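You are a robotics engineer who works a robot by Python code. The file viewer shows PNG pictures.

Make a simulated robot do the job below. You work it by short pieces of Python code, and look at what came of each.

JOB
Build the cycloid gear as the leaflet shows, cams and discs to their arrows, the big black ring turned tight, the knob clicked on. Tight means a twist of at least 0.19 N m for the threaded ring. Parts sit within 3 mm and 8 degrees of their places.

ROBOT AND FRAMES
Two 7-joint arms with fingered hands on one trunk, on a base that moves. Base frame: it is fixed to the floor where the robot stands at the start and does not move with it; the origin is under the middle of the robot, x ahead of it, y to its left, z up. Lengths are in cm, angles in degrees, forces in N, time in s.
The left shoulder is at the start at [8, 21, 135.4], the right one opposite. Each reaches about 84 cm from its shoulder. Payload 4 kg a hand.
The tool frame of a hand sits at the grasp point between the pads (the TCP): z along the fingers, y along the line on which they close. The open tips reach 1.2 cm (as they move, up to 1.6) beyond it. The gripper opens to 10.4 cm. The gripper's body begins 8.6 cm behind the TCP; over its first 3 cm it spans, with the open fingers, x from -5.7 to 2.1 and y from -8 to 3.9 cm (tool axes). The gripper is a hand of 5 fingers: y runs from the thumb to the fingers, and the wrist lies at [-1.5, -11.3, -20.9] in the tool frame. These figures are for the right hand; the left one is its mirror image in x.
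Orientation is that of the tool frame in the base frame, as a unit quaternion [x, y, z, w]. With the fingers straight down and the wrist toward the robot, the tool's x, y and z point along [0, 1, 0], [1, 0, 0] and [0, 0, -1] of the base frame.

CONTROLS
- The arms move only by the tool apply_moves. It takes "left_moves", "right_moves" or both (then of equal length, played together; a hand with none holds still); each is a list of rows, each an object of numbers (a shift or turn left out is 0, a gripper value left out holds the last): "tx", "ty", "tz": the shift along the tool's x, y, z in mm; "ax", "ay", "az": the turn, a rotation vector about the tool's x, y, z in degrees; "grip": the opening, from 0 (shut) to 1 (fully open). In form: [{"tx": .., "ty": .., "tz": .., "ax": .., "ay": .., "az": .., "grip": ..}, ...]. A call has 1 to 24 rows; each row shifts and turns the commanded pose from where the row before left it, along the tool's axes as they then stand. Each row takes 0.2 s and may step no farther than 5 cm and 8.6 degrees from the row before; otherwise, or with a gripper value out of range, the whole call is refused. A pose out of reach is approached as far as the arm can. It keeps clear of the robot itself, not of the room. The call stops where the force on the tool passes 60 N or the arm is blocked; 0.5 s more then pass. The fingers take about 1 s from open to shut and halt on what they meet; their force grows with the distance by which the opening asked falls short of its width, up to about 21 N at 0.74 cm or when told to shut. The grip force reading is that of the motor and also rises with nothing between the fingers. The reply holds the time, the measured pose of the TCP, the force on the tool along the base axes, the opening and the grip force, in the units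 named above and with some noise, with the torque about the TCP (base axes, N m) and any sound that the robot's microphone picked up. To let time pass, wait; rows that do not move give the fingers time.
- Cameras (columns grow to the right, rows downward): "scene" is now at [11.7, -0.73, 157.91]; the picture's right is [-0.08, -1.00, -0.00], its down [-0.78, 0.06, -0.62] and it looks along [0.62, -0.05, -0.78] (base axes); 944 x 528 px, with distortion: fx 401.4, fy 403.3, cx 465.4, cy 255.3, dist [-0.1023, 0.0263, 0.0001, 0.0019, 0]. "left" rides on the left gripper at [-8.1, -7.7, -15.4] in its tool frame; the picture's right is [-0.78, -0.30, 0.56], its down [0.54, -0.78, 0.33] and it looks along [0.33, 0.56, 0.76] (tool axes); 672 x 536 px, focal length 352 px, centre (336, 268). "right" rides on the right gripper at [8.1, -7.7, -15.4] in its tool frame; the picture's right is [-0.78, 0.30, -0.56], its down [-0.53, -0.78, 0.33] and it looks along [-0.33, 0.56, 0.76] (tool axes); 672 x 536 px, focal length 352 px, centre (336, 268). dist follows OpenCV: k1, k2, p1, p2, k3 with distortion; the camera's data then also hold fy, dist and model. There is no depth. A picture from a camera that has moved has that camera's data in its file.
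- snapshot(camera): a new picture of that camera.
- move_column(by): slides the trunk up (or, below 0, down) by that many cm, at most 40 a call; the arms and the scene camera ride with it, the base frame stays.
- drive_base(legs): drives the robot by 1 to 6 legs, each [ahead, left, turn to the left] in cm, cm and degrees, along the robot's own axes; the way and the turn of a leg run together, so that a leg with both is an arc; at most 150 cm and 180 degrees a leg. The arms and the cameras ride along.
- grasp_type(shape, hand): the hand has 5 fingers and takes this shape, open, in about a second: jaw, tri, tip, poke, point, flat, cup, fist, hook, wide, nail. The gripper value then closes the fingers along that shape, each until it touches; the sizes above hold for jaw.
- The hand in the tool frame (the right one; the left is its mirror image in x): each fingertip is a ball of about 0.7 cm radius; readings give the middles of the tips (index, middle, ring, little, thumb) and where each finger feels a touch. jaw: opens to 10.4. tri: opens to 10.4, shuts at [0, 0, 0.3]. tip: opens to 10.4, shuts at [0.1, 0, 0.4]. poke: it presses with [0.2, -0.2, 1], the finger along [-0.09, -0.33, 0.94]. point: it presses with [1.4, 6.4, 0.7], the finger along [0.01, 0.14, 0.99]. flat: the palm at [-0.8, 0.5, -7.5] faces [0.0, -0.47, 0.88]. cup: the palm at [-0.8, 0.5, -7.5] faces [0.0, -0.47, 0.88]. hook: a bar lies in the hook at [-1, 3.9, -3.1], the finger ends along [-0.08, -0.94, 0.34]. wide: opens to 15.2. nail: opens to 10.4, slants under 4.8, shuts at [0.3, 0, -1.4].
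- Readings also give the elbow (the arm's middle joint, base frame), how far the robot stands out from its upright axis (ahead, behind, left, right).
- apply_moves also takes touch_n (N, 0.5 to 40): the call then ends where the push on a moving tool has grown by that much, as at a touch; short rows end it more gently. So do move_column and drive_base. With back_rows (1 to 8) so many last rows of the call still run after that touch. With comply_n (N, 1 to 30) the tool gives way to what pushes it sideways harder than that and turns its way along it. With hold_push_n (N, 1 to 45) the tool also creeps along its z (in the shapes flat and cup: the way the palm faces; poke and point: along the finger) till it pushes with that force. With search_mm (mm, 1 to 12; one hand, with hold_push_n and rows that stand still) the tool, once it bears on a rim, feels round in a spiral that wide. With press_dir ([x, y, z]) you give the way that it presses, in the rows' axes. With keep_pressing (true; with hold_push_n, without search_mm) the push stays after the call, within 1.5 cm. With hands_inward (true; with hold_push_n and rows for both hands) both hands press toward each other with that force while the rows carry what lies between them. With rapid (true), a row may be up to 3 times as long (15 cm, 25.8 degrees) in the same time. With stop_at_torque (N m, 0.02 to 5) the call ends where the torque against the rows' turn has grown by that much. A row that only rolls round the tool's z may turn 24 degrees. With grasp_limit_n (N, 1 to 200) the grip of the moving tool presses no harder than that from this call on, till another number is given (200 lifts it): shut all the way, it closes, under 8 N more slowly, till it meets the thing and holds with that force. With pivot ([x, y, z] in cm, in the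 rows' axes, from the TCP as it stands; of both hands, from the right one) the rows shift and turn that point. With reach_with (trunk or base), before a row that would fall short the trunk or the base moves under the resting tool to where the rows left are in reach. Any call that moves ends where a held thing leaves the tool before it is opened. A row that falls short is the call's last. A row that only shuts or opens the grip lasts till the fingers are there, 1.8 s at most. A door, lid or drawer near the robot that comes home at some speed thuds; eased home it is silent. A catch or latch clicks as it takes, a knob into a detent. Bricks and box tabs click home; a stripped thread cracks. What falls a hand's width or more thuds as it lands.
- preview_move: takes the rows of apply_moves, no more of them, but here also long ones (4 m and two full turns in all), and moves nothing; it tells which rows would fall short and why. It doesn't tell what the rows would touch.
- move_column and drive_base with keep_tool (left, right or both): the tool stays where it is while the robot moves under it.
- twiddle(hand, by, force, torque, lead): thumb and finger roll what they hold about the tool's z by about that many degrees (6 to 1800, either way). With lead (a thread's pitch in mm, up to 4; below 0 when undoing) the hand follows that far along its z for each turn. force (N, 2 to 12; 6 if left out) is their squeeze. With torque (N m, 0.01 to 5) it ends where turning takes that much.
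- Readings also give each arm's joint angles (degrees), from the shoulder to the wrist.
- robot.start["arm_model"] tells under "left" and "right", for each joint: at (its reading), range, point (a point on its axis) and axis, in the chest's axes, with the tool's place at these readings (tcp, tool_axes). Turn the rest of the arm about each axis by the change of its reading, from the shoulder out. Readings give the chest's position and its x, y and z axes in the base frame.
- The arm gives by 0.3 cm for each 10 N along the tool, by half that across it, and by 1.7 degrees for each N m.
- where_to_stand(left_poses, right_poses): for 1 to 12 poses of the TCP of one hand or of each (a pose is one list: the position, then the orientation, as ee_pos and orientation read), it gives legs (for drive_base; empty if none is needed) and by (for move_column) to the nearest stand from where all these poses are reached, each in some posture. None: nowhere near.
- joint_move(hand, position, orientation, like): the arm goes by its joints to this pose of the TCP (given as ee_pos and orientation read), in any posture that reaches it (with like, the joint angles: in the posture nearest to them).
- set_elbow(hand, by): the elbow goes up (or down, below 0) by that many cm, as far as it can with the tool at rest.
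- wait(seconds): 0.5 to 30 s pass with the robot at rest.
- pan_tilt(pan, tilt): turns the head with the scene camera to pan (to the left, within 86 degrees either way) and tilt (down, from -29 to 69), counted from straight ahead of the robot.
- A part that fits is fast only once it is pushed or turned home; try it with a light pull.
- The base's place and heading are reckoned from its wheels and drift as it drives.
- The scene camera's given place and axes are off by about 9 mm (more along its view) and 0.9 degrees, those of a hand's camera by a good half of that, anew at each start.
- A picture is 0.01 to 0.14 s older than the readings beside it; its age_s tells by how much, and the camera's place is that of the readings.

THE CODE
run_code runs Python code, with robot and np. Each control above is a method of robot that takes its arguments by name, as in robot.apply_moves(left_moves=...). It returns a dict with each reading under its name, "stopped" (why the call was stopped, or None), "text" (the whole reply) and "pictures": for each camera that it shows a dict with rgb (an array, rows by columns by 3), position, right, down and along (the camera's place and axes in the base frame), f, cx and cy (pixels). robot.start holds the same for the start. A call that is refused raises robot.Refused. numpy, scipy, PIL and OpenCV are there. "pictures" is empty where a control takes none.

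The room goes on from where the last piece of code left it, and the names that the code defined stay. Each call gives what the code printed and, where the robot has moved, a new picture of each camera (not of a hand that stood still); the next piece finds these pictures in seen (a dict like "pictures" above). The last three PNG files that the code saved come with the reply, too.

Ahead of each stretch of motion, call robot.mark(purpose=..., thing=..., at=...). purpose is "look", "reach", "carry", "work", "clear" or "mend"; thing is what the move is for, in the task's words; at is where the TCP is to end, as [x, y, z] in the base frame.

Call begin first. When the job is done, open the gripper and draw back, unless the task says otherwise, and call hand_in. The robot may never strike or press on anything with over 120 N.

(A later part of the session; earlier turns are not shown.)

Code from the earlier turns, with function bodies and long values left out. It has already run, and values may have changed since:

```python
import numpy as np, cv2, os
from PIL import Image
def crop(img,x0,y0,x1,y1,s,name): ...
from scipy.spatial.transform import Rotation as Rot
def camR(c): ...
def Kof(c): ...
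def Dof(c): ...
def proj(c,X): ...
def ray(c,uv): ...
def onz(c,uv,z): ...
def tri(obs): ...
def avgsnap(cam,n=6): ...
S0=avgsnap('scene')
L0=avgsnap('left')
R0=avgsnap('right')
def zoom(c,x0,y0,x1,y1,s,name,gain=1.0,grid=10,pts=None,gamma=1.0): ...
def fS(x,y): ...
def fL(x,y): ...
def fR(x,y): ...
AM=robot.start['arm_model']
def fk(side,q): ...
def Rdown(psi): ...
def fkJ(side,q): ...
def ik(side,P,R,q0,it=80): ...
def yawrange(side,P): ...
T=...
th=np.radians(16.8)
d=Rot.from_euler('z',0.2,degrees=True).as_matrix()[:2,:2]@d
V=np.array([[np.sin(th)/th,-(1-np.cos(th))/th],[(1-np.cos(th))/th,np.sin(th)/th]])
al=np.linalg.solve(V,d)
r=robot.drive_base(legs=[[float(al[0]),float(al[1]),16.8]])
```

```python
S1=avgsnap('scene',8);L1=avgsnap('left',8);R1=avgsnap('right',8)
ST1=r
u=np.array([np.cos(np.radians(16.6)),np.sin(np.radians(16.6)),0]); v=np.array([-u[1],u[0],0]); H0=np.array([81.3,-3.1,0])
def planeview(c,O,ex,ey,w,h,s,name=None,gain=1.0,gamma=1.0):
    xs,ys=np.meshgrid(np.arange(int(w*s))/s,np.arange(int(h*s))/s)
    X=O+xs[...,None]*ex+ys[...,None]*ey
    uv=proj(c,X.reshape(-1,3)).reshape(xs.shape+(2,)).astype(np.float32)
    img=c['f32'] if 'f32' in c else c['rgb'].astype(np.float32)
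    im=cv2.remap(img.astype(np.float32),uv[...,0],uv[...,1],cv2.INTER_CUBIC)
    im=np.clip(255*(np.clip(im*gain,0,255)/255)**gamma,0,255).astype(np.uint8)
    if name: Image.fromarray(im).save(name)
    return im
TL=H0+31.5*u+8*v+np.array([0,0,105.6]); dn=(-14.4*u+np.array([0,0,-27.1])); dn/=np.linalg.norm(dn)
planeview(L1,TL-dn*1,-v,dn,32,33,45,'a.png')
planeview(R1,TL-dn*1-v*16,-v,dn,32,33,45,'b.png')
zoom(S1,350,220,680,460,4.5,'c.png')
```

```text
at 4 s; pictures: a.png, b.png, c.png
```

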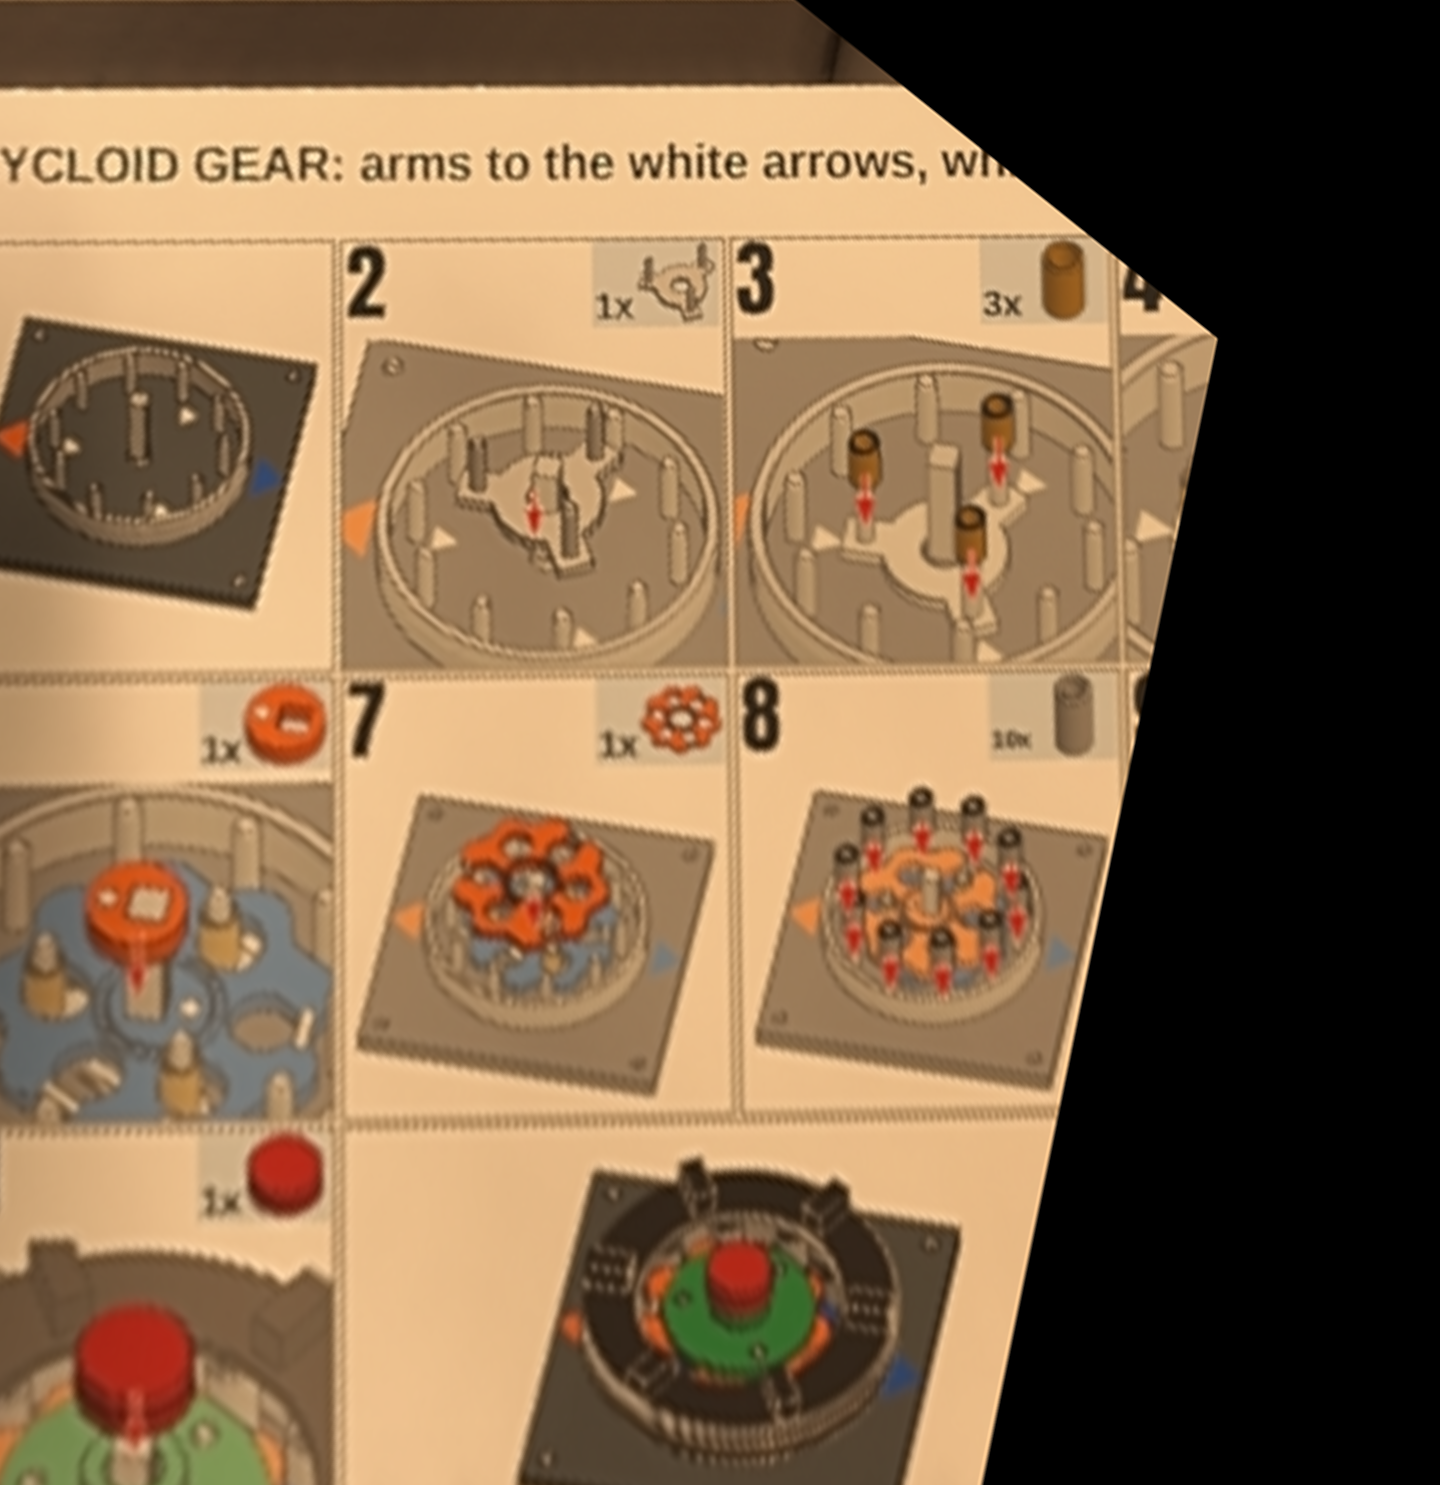

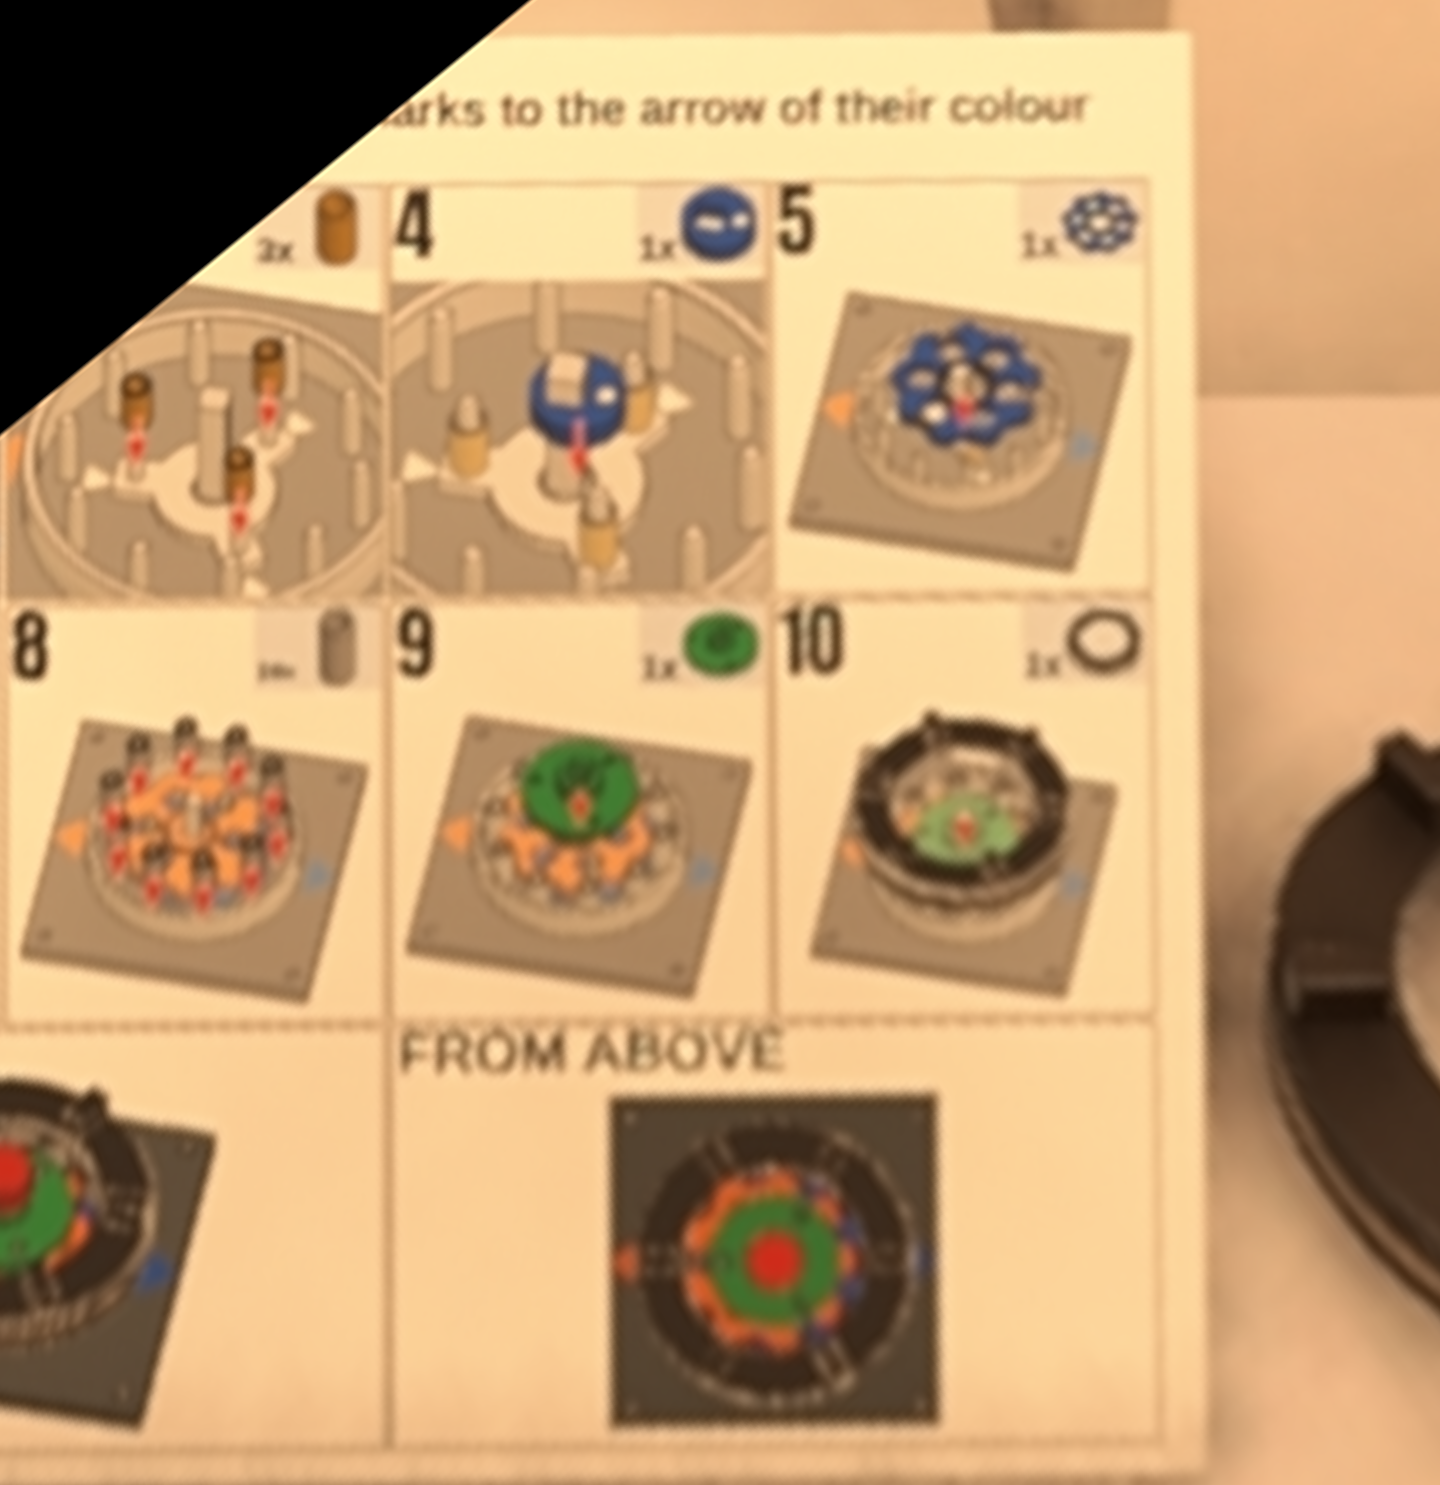

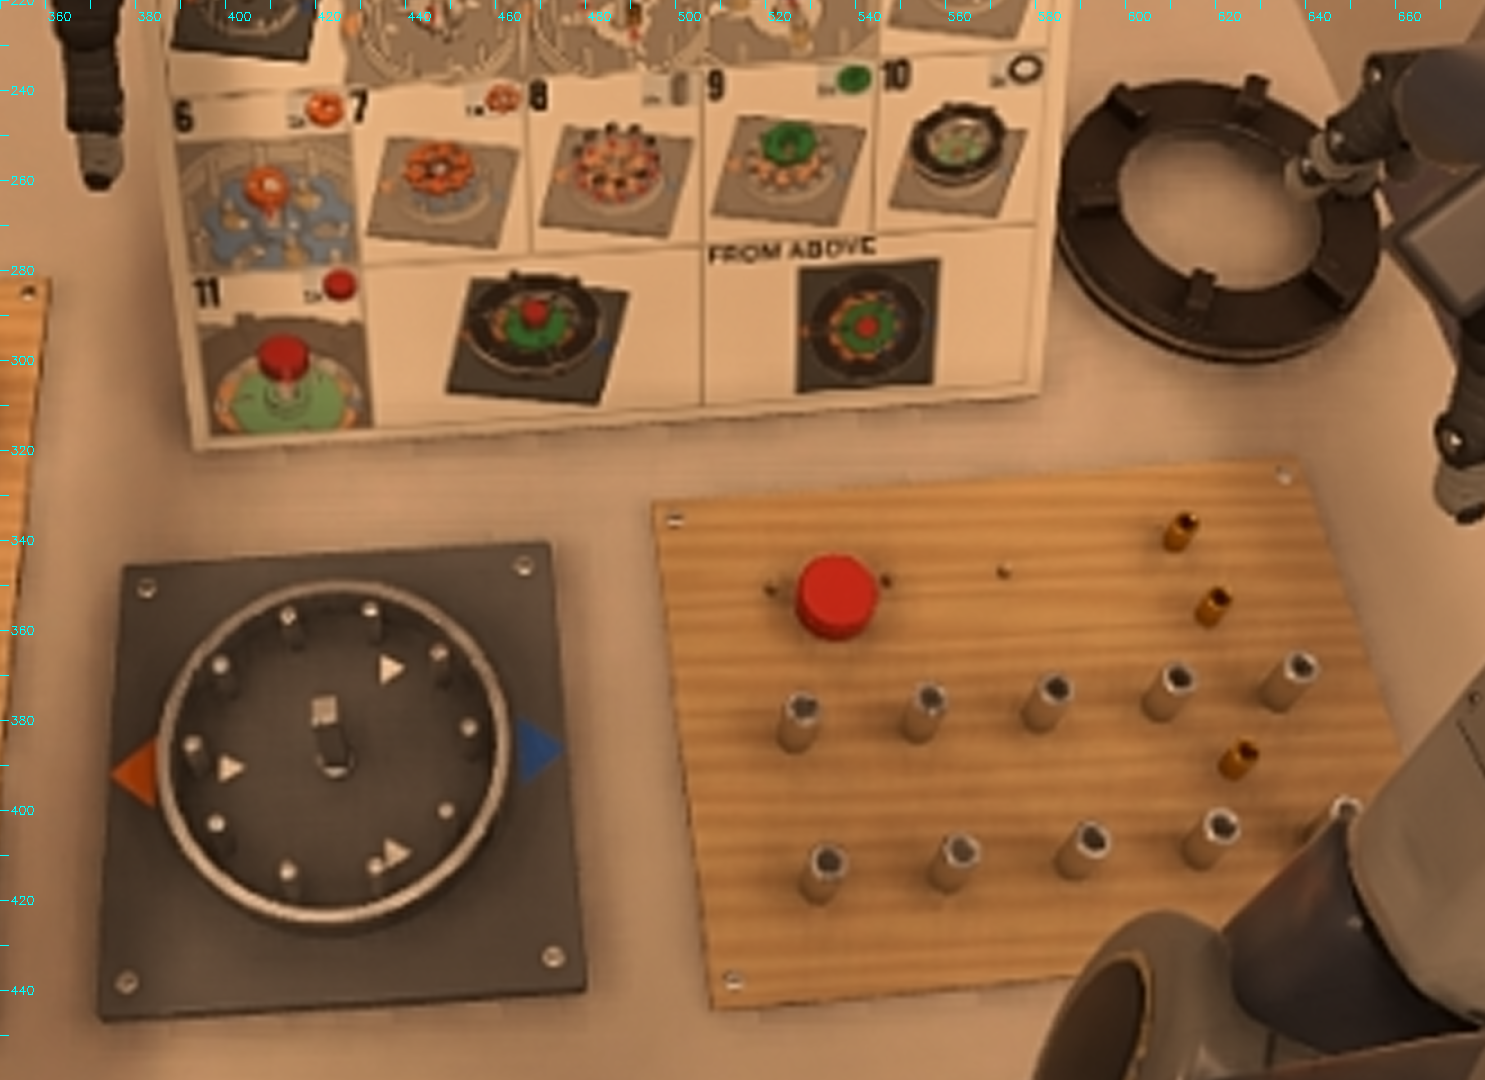

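```python
import json,pickle,time
YAW0=16.6
RW=np.array([u,v,[0,0,1.]]).T
def W2B(p): return H0+np.array(p,float)@RW.T
def B2W(p): return (np.array(p,float)-H0)@RW
def Rw(psi,tilt=None):
    R=Rdown(YAW0+psi)
    if tilt is not None: R=R@Rot.from_rotvec(np.radians(tilt)).as_matrix()
    return R
last=ST1
def pose(h,r=None):
    r=r or last
    return np.array(r[h+'_ee_pos'],float),Rot.from_quat(r[h+'_orientation']).as_matrix()
def yawof(R):
    y=RW.T@R[:,1]; return np.degrees(np.arctan2(y[1],y[0]))
def status(r=None,hs=('left','right')):
    r=r or last
    for h in hs:
        p,R=pose(h,r); z=RW.T@R[:,2]
        print(h,'W',B2W(p).round(2),'yaw %.1f'%yawof(R),'z',z.round(3),'F',(RW.T@np.array(r[h+'_contact_force'])).round(1),'M',(RW.T@np.array(r[h+'_moment'])).round(2),'w',r[h+'_gripper_width'],'gf',r[h+'_finger_force'],r[h+'_shape'],'q',r[h+'_joint angles'])
        print('   tips',r[h+'_fingertips'],{k:r[k] for k in r if k.startswith(h) and k not in ST1})
    print('t',r['clock'],'stopped',r['stopped'],{k:r[k] for k in r if k not in ST1 and not k.startswith(('left','right'))})
def rows_from(p0,R0,poses,grips=None):
    rows=[];p=p0;R=R0
    for i,(p1,R1) in enumerate(poses):
        t=R.T@(p1-p)*10; a=np.degrees(Rot.from_matrix(R.T@R1).as_rotvec())
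        row=dict(tx=float(t[0]),ty=float(t[1]),tz=float(t[2]),ax=float(a[0]),ay=float(a[1]),az=float(a[2]))
        if grips is not None and grips[i] is not None: row['grip']=float(np.clip(grips[i],0,1))
        rows.append(row);p=p1;R=R1
    return rows
def path(p0,R0,wps,vmax=4.0,amax=7.5,blend=2.0,n=None,ease=True):
    # wps: list of (p_base,R); rounded polyline with eased timing
    Ps=[p0]+[w[0] for w in wps]; Rs=[R0]+[w[1] for w in wps]
    rv=[np.zeros(3)]
    for i in range(1,len(Rs)): rv.append(rv[-1]+np.degrees(Rot.from_matrix(Rs[i]@Rs[i-1].T).as_rotvec()))
    seg=[max(np.linalg.norm(Ps[i+1]-Ps[i])/vmax,np.linalg.norm(rv[i+1]-rv[i])/amax,1e-6) for i in range(len(wps))]
    cs=np.r_[0,np.cumsum(seg)]
    def at(s):
        i=min(max(np.searchsorted(cs,s)-1,0),len(seg)-1); f=(s-cs[i])/seg[i]
        return Ps[i]+(Ps[i+1]-Ps[i])*f, Rot.from_rotvec(np.radians((rv[i+1]-rv[i])*f)).as_matrix()@Rs[i]
    def atb(s):
        b=min(blend/vmax,s,cs[-1]-s)
        ss=np.linspace(s-b,s+b,7); return np.mean([at(x)[0] for x in ss],0),at(s)[1]
    if n is None: n=int(np.ceil(cs[-1]+(1.2 if ease else 0)))
    n=max(n,1)
    w=np.ones(n)
    if ease and n>=3: w[0]=0.45; w[-1]=0.35
    return [atb(s) for s in np.cumsum(w)/w.sum()*cs[-1]]
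VIEWS=[]
def addview(cam,c,r,stand=1,name=None):
    d=dict(c); d['cam']=cam; d['stand']=stand; d['name']=name; d['read']={k:r[k] for k in r if k not in('pictures','text','arm_model')}
    VIEWS.append(d); return d
def snap(cam,name=None,n=5):
    ims=[];ps=[];qs=[];cs=[]
    for i in range(n):
        r=robot.snapshot(camera=cam); c=r['pictures'][cam]; ims.append(c['rgb'].astype(np.float32)); cs.append(c)
    c=dict(c); c['f32']=np.mean(ims,0); c['rgb']=np.clip(c['f32'],0,255).astype(np.uint8)
    for k in('position','right','down','along'): c[k]=np.mean([x[k] for x in cs],0)
    return addview(cam,c,r if 'left_ee_pos' in r else last,1,name)
for nm,cam,c in [('S0','scene',S0),('L0','left',L0),('R0','right',R0)]: addview(cam,c,robot.start,0,nm)
for nm,cam,c in [('S1','scene',S1),('L1','left',L1),('R1','right',R1)]: addview(cam,c,ST1,1,nm)
def do(h,poses,grips=None,start=None,**kw):
    global last
    p0,R0=start or pose(h)
    rows=rows_from(p0,R0,poses,grips)
    last=robot.apply_moves(**{h+'_moves':rows},**kw); return last
def go(h,wps,grip=None,vmax=4.0,amax=7.5,blend=2.0,n=None,hold=0,ease=True,**kw):
    p0,R0=pose(h)
    poses=path(p0,R0,[(W2B(p),R) for p,R in wps],vmax,amax,blend,n,ease)
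    poses+= [poses[-1]]*hold
    g=None
    if grip is not None:
        g=[grip/10.4]*len(poses)
    return do(h,poses,g,**kw)
def mark(p,t,at): robot.mark(purpose=p,thing=t,at=[float(x) for x in W2B(at)])
status()
rr=robot.snapshot(camera='left'); print([k for k in rr]); print(rr['text'])
mark('reach','carrier with the three arms',(-3,21,92))
last=robot.grasp_type(shape='tip',hand='left')
go('left',[((-3,21,101),Rw(0))],grip=8)
status()
L2=snap('left','L2');S2=snap('scene','S2')
last=robot.move_column(by=-8)
status()
L3=snap('left','L3');S3=snap('scene','S3');R3=snap('right','R3')
Image.fromarray(L2['rgb']).save('a.png')
```

```text
left W [ 15.53   7.62 108.75] yaw 1.1 z [-0.001  0.002 -1.   ] F [ 0.6 -0.4  0.7] M [-0.03 -0.01  0.02] w 10.37 gf 0.0 jaw q [-9.4, 35.3, -4.8, 92.7, -5.8, -91.9, 12.2]
   tips [[-0.63, 5.81, 0.32], [1.11, 5.93, 0.4], [2.85, 6.02, -0.04], [4.34, 5.71, -1.91], [0.02, -5.89, 0.21]] {}
right W [ -1.33 -33.75 111.55] yaw 1.1 z [-0.001  0.004 -1.   ] F [-0.2  1.2  0.3] M [-0.02 -0.02 -0.02] w 10.39 gf 0.0 jaw q [0.2, 21.1, 31.9, 128.7, 9.4, -115.0, -27.0]
   tips [[0.57, 5.83, 0.22], [-1.09, 5.86, 0.45], [-2.79, 5.91, 0.07], [-4.29, 5.75, -1.91], [-0.09, -5.87, 0.22]] {}
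t 3.5 stopped None {}
['stopped', 'text', 'taken', 'pictures']
taken
left W [ -3.    21.   101.02] yaw 0.2 z [ 0.001 -0.002 -1.   ] F [ 0.4  0.1 -0.3] M [0.03 0.01 0.  ] w 7.76 gf 0.0 tip q [7.7, -7.5, 7.2, 125.8, 10.3, -82.3, -13.5]
   tips [[-0.04, 4.67, 0.41], [0.87, -0.41, -4.77], [2.47, -0.71, -5.5], [3.62, -0.82, -6.18], [-0.02, -4.82, 0.25]] {"left joints allow a turn about the tool's z of": [60.0, -80.0]}
right W [ -1.35 -33.71 111.56] yaw 1.1 z [-0.001  0.002 -1.   ] F [0.1 0.5 0.6] M [-0.   -0.01 -0.02] w 10.39 gf 0.1 jaw q [0.2, 21.2, 31.8, 128.5, 9.3, -114.8, -27.0]
   tips [[0.57, 5.83, 0.22], [-1.09, 5.86, 0.45], [-2.79, 5.91, 0.07], [-4.29, 5.75, -1.91], [-0.09, -5.87, 0.22]] {}
t 7.1 stopped None {}
left W [-3.13 20.9  93.06] yaw 0.2 z [ 0.001 -0.002 -1.   ] F [ 0.4 -0.  -0.1] M [-0.04  0.01  0.  ] w 7.76 gf 0.0 tip q [8.0, -7.6, 6.9, 125.8, 10.3, -82.2, -13.6]
   tips [[-0.04, 4.67, 0.41], [0.87, -0.41, -4.77], [2.47, -0.71, -5.5], [3.62, -0.82, -6.18], [-0.02, -4.82, 0.25]] {}
right W [ -1.36 -33.81 103.52] yaw 1.1 z [-0.001  0.002 -1.   ] F [-0.3 -0.1  0.2] M [-0.01 -0.02 -0.01] w 10.39 gf 0.2 jaw q [0.0, 21.3, 32.0, 128.5, 9.1, -114.8, -27.1]
   tips [[0.57, 5.83, 0.22], [-1.09, 5.86, 0.45], [-2.79, 5.91, 0.07], [-4.29, 5.75, -1.91], [-0.09, -5.87, 0.22]] {}
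t 8.7 stopped None {}
at 9 s; pictures: scene, right, left, a.png
```

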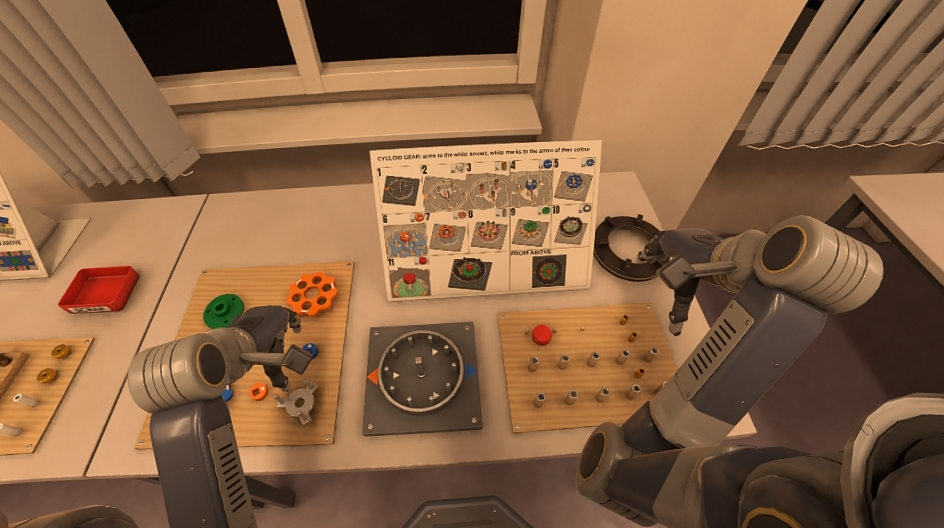

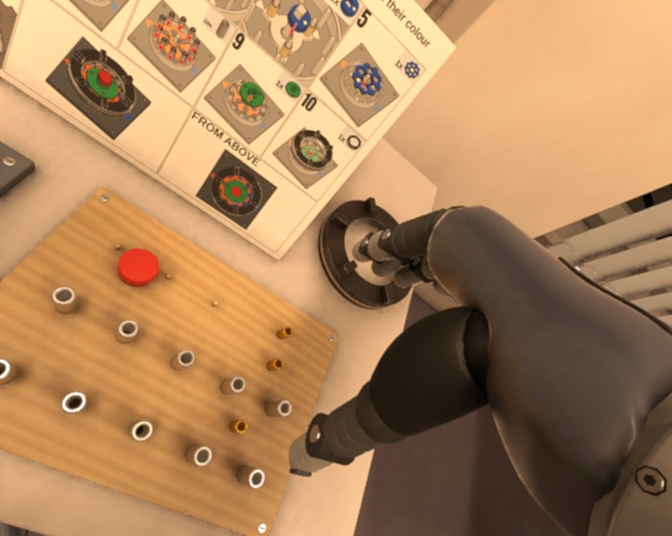

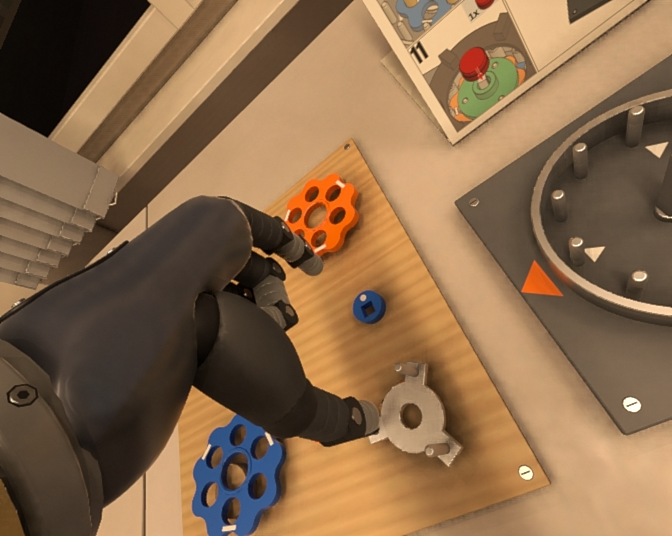

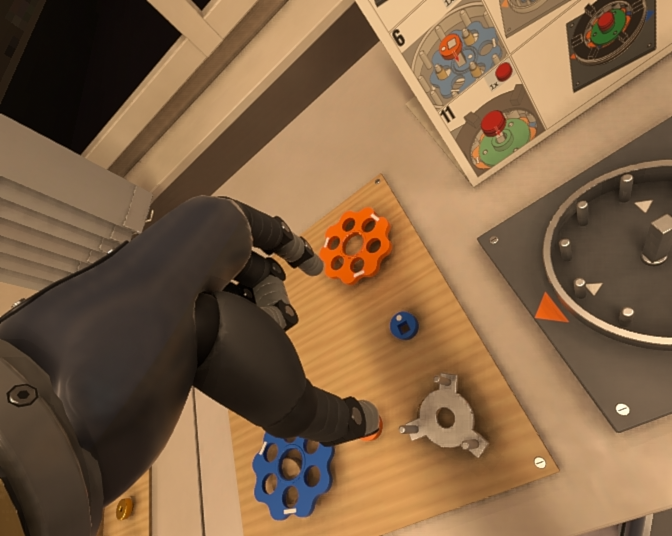

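```python
V={d['name']:d for d in VIEWS}
def f1(x,y): return (350+x/4.5,220+y/4.5)
OBS={
'S0':dict(h_fl=fS(62,236),h_fr=fS(367,151),h_nr=fS(496,383),h_nl=fS(163,485),rb_fl=fS(472,97),rb_nl=fS(639,371),rb_nr=fS(1132,216),lb_nr=(230+1046/6,180+607/6),lb_fl=(230+156/6,180+207/6),lb_nl=(230+199/6,180+866/6)),
'L0':dict(h_fl=fL(96,790),h_fr=fL(418,430),h_nr=fL(863,611),h_nl=fL(431,1049),rb_fl=fL(517,271),rb_nl=fL(1106,445),lb_nr=(444.8,311.8),lb_fr=(314.5,186),lb_nl=(280.2,476.5)),
'R0':dict(h_fr=fR(634,213),h_nr=fR(562,458),h_nl=fR(119,243),rb_fl=fR(765,271),rb_nl=fR(699,560),rb_fr=fR(1172,517)),
'S1':dict(h_fl=f1(147,588),h_fr=f1(524,566),h_nr=f1(553,957),h_nl=f1(127,982),rb_fl=f1(675,520),rb_nl=f1(733,980),rb_fr=f1(1284,475),lb_fr=f1(28,292)),
'L1':dict(h_fl=(487,476),lb_fr=(373,353),lb_fl=(214,440)),
'R1':dict(h_fr=(22,202),rb_fl=(103,229),rb_fr=(303,348),rb_nr=(236,511)),
'L2':dict(h_fl=(494,240),h_nl=(622,409),lb_nr=(540,463),lb_fr=(377,181)),
'L3':dict(h_fl=(474,202),h_nl=(631,404),lb_nr=(526,472),lb_fr=(347,147)),
'R3':dict(h_fr=(9,161),rb_fl=(104,198),rb_fr=(332,339),rb_nr=(262,528)),
'S3':dict(h_fl=(376,331),h_fr=(466,327),h_nr=(474,422),h_nl=(370,427),rb_fl=(503,317),rb_nl=(518,427),rb_fr=(648,309),lb_fr=(347,266),lb_fl=(205,273),lb_nr=(327,440),lb_nl=(143,445)),
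}
def montage(items,name,rad=12,s=6,cols=9,gain=1.0):
    tiles=[]
    for lab,c,p,*ex in items:
        t=zoom(c,p[0]-rad,p[1]-rad,p[0]+rad+0.01,p[1]+rad+0.01,s,None,grid=0,pts=ex[0] if ex else p,gain=gain)[:2*rad*s,:2*rad*s].copy()
        cv2.putText(t,lab,(2,12),0,0.42,(0,255,255),1); tiles.append(t)
    while len(tiles)%cols: tiles.append(np.zeros_like(tiles[0]))
    im=np.vstack([np.hstack(tiles[i:i+cols]) for i in range(0,len(tiles),cols)]); Image.fromarray(im).save(name)
montage([(k+' '+n,V[k],p) for k in OBS for n,p in OBS[k].items()],'a.png',rad=10,s=7,cols=10)
```

```text
at 9 s; pictures: a.png
```

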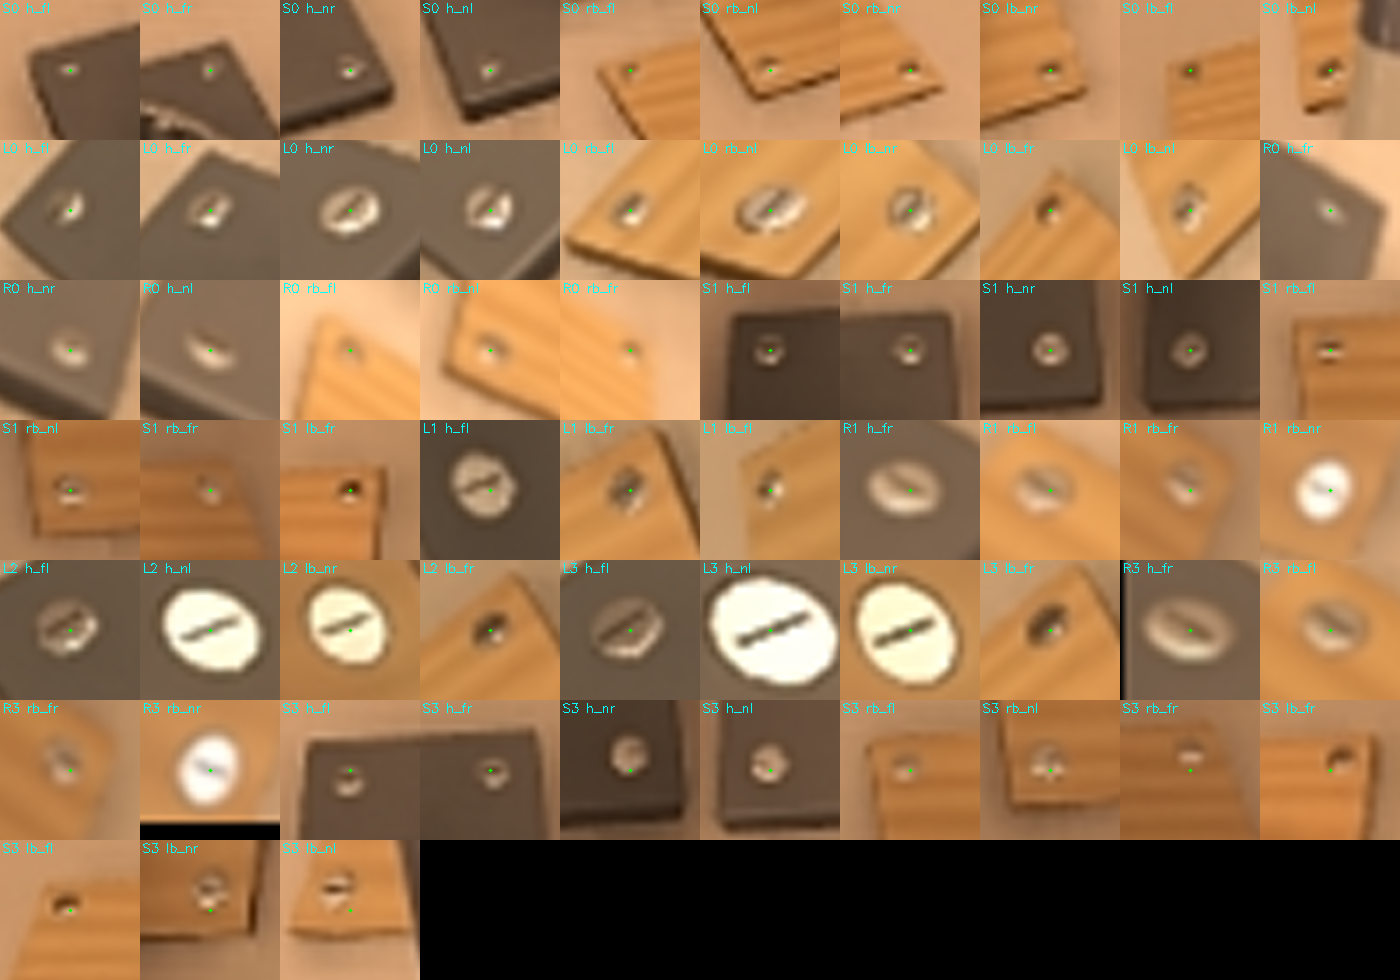

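```python
OFF={'S0':[(0,-3),(0,-2),(0,-3),(0,-2),(0,-1),(0,-3),(0,-1),(0,-1),(0,0),(0,0)],
'L0':[(-5,-4),(-1,-3),(-1,-2),(-2,-3),(0,-3),(0,-2),(0,-1),(1,0),(-3,-2)],
'R0':[(1,-2),(2,-2),(1,-3),(0,0),(2,-2),(2,-1)],'S1':[(0,-1)]*8,
'L1':[(-7,-6),(-4,-2),(0,-1)],'R1':[(-4,-5),(-6,-2),(-5,-7),(-6,0)],
'L2':[(-3,-4),(1,0),(-5,-6),(1,0)],'L3':[(-3,-3),(3,0),(-5,2),(-2,-5)],'R3':[(-1,-2),(4,-6),(-4,-6),(0,-1)],
'S3':[(-1,8),(2,1),(0,-17),(0,-6),(-5,-2),(-3,-9),(0,-18),(10,-10),(-4,-4),(0,-19),(-14,-21)]}
OB=[]  # (view name, landmark, uv, sigma)
for k in OBS:
    for (n,p),o in zip(OBS[k].items(),OFF[k]): OB.append((k,n,np.array(p)+np.array(o)/7,0.35))
CAL={c:np.zeros(9) for c in('scene','left','right')}  # rot(deg,cam axes), trans(cm), df/f, dcx, dcy
ST0=np.zeros(3); VN={}
LM={}
def rod(a): return cv2.Rodrigues(np.radians(np.array(a,float)))[0]
def cc(d,cal=None,st0=None,vn=None):
    # corrected camera in the WORK frame
    if isinstance(d,str): d=V[d]
    cal=CAL[d['cam']] if cal is None else cal; st0=ST0 if st0 is None else st0
    vn=VN.get(d['name'],np.zeros(6)) if vn is None else vn
    if '_R' not in d: d['_R']=RW.T@camR(d); d['_p']=B2W(d['position'])
    R=d['_R'];p=d['_p']
    p=p+R@(cal[3:6]+vn[3:]); R=R@rod(cal[:3]+vn[:3])
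    if d['stand']==0:
        Q=rod([0,0,st0[2]]); p=Q@p+np.array([st0[0],st0[1],0]); R=Q@R
    c=dict(position=p,right=R[:,0],down=R[:,1],along=R[:,2],f=d['f']*(1+cal[6]),fy=d.get('fy',d['f'])*(1+cal[6]),cx=d['cx']+cal[7],cy=d['cy']+cal[8],rgb=d['rgb'],R=R)
    if 'dist' in d: c['dist']=d['dist']
    if 'f32' in d: c['f32']=d['f32']
    return c
_camR=camR
def camR(c): return c['R'] if 'R' in c else _camR(c)
from scipy.sparse import lil_matrix
def BA(OB,extra=None,vsig=(0.08,0.03),verbose=True,fsig=0.001):
    global ST0
    vs=sorted({o[0] for o in OB}); cnt={}
    for o in OB: cnt.setdefault(o[1],[]).append(o)
    ls=[l for l in cnt if len(cnt[l])>1]; OB=[o for o in OB if len(cnt[o[1]])>1]
    for l in ls:
        if l not in LM: LM[l]=tri([(cc(o[0]),o[2]) for o in cnt[l]])[0]
    cams=['scene','left','right']; li={l:i for i,l in enumerate(ls)}
    x0=np.r_[np.concatenate([CAL[c] for c in cams]),ST0,np.concatenate([VN.get(k,np.zeros(6)) for k in vs]),np.concatenate([LM[l] for l in ls])]
    nv=30+6*len(vs)
    byv={k:([li[o[1]] for o in OB if o[0]==k],np.array([o[2] for o in OB if o[0]==k]),np.array([o[3] for o in OB if o[0]==k])) for k in vs}
    pri=np.r_[[0.6]*3,[0.6]*3,fsig,0.5,0.5,([0.35]*3+[0.35]*3+[fsig,0.5,0.5])*2,1,1,1,([vsig[0]]*3+[vsig[1]]*3)*len(vs)]
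    def res(x,raw=False):
        X=x[nv:].reshape(-1,3); out=[]
        for j,k in enumerate(vs):
            ci=cams.index(V[k]['cam']); c=cc(k,x[9*ci:9*ci+9],x[27:30],x[30+6*j:36+6*j])
            idx,uv,sg=byv[k]; e=(proj(c,X[idx])-uv)
            if not raw:
                e=e/sg[:,None]; n=np.linalg.norm(e,axis=1)[:,None]+1e-9; e=e*np.sqrt(np.log1p(n*n/4)*4)/n
            out.append(e.ravel())
        if raw: return out
        out.append(x[:nv]/pri)
        if extra: out.append(np.atleast_1d(extra({l:X[li[l]] for l in ls if not l.startswith('p')},x)))
        return np.concatenate(out)
    # Gauss-Newton with structured numeric Jacobian
    x=x0.copy(); nobs=2*len(OB); lrow=np.concatenate([np.repeat(byv[k][0],2) for k in vs])
    named=[li[l] for l in ls if not l.startswith('p')]
    for it in range(12):
        r0=res(x); J=np.zeros((len(r0),len(x)))
        for i in range(nv):
            xx=x.copy(); h=1e-5; xx[i]+=h; J[:,i]=(res(xx)-r0)/h
        for a in range(3):
            xx=x.copy(); xx[nv+a::3]+=1e-5; dr=(res(xx)-r0)/1e-5
            J[np.arange(nobs),nv+3*lrow+a]=dr[:nobs]
        if extra:
            for l in named:
                for a in range(3):
                    xx=x.copy(); xx[nv+3*l+a]+=1e-5; X=xx[nv:].reshape(-1,3)
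                    J[nobs+nv:,nv+3*l+a]=(np.atleast_1d(extra({l2:X[li[l2]] for l2 in ls if not l2.startswith('p')},xx))-r0[nobs+nv:])/1e-5
        Hs=J.T@J+1e-6*np.eye(len(x)); dx=-np.linalg.solve(Hs,J.T@r0)
        st=1.0
        while st>0.05 and np.sum(res(x+st*dx)**2)>np.sum(r0**2): st/=2
        x=x+st*dx
        if abs(dx).max()<2e-3: break
    sd=np.sqrt(np.diag(np.linalg.inv(Hs)))
    for i,c in enumerate(cams): CAL[c]=x[9*i:9*i+9].copy()
    ST0=x[27:30].copy()
    for j,k in enumerate(vs): VN[k]=x[30+6*j:36+6*j].copy()
    for l in ls: LM[l]=x[nv+3*li[l]:nv+3*li[l]+3].copy()
    if verbose:
        for i,c in enumerate(cams): print(c,CAL[c],'sd',sd[9*i:9*i+6])
        print('st0',ST0)
        for k,e in zip(vs,res(x,True)): print(k,len(e)//2,'med %.2f rms %.2f'%(np.median(abs(e)),np.sqrt(np.mean(e**2))),VN[k])
        for l in ls:
            if not l.startswith('p'): print(l,LM[l].round(2),sd[nv+3*li[l]:nv+3*li[l]+3].round(2))
def extra(L,x):
    hz=np.array([L[k][2] for k in L if k.startswith('h_')]); bz=np.array([L[k][2] for k in L if k[:3] in('rb_','lb_')])
    return np.r_[(hz-hz.mean())/0.01,(bz-bz.mean())/0.01]
BA(OB,extra)
```

```text
scene [-0.42  -0.195 -0.137  0.166 -0.145 -0.215  0.     0.026 -0.028] sd [0.152 0.167 0.138 0.288 0.29  0.266]
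left [ 0.274  0.132 -0.32   0.308  0.027 -0.235 -0.     0.033  0.115] sd [0.127 0.144 0.135 0.245 0.241 0.24 ]
right [ 0.094 -0.633 -0.398 -0.249 -0.315  0.06   0.     0.006 -0.065] sd [0.163 0.168 0.159 0.253 0.253 0.239]
st0 [-0.272  0.807  0.738]
L0 9 med 0.07 rms 0.14 [-0.002  0.024 -0.029  0.008 -0.001  0.006]
L1 3 med 0.17 rms 0.17 [-0.011  0.039 -0.026  0.012 -0.002 -0.005]
L2 4 med 0.06 rms 0.09 [-0.001 -0.018 -0.029 -0.004 -0.003 -0.007]
L3 4 med 0.06 rms 0.11 [ 0.028 -0.038  0.067 -0.014  0.006  0.004]
R0 6 med 0.09 rms 0.15 [-0.042 -0.025  0.005 -0.001  0.004 -0.002]
R1 4 med 0.08 rms 0.12 [-0.012 -0.038 -0.064 -0.004  0.007 -0.005]
R3 4 med 0.07 rms 0.10 [ 0.059  0.03   0.038  0.003 -0.013  0.007]
S0 10 med 0.23 rms 0.27 [ 0.003 -0.048 -0.024 -0.006 -0.001  0.001]
S1 8 med 0.07 rms 0.13 [-0.007  0.01  -0.016  0.002  0.001  0.002]
S3 11 med 0.11 rms 0.16 [-0.004  0.034  0.038  0.004 -0.    -0.004]
h_fl [ 6.65 10.22 81.27] [0.25 0.25 0.26]
h_fr [ 6.87 -7.16 81.27] [0.25 0.25 0.26]
h_nr [-10.5   -7.39  81.27] [0.24 0.25 0.26]
h_nl [-10.71  10.02  81.27] [0.24 0.25 0.26]
rb_fl [  9.25 -14.44  80.5 ] [0.25 0.26 0.26]
rb_nl [-11.73 -14.66  80.5 ] [0.24 0.25 0.26]
rb_nr [-11.35 -44.7   80.5 ] [0.27 0.3  0.26]
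lb_nr [-12.09  17.3   80.5 ] [0.24 0.25 0.26]
lb_fl [23.41 50.52 80.5 ] [0.3  0.33 0.26]
lb_nl [-12.44  50.25  80.5 ] [0.28 0.29 0.26]
lb_fr [23.82 17.71 80.5 ] [0.27 0.27 0.26]
rb_fr [  9.59 -44.43  80.5 ] [0.28 0.3  0.26]
at 9 s; pictures: none, as the robot has not moved
```

```python
def top(name,cx,cy,z,half,s,out=None,gain=1.0,gamma=1.0,grid=True,circ=(),pts=(),ret=False):
    c=cc(name) if isinstance(name,str) else name
    im=planeview(c,np.array([cx+half,cy+half,z]),np.array([0,-1.,0]),np.array([-1.,0,0]),2*half,2*half,s,None,gain,gamma).copy()
    def px(a,b): return (int(round((cy+half-b)*s*16)),int(round((cx+half-a)*s*16)))
    if grid:
        for k in range(int(np.ceil(cy-half)),int(np.floor(cy+half))+1):
            X=int((cy+half-k)*s); cv2.line(im,(X,0),(X,7),(0,255,255),1); cv2.putText(im,str(k),(X-6,19),0,0.38,(0,255,255),1)
        for k in range(int(np.ceil(cx-half)),int(np.floor(cx+half))+1):
            Y=int((cx+half-k)*s); cv2.line(im,(0,Y),(7,Y),(0,255,255),1); cv2.putText(im,str(k),(9,Y+4),0,0.38,(0,255,255),1)
    for a,b,r_ in circ: cv2.circle(im,px(a,b),int(r_*s*16),(0,255,0),1,cv2.LINE_AA,4)
    for a,b in pts: cv2.circle(im,px(a,b),24,(0,255,0),-1,cv2.LINE_AA,4)
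    if isinstance(name,str): cv2.putText(im,name,(30,40),0,0.6,(255,255,0),1)
    if out: Image.fromarray(im).save(out)
    return im
def grid_save(ims,cols,name):
    ims=list(ims); h=min(i.shape[0] for i in ims); w=min(i.shape[1] for i in ims); ims=[i[:h,:w] for i in ims]
    while len(ims)%cols: ims.append(np.zeros_like(ims[0]))
    Image.fromarray(np.vstack([np.hstack(ims[i:i+cols]) for i in range(0,len(ims),cols)])).save(name)
grid_save([top(k,-5,23,81.0,6,50) for k in('L0','L2','L3','S3')],2,'a.png')
grid_save([top(k,-1.92,1.42,81.2,10,35,gamma=0.7) for k in('L0','L2','S1','S3')],2,'b.png')
grid_save([zoom(V['L3'],350,345,480,475,6,None),zoom(V['L2'],380,355,510,485,6,None)],2,'c.png')
```

```text
at 9 s; pictures: a.png, b.png, c.png
```

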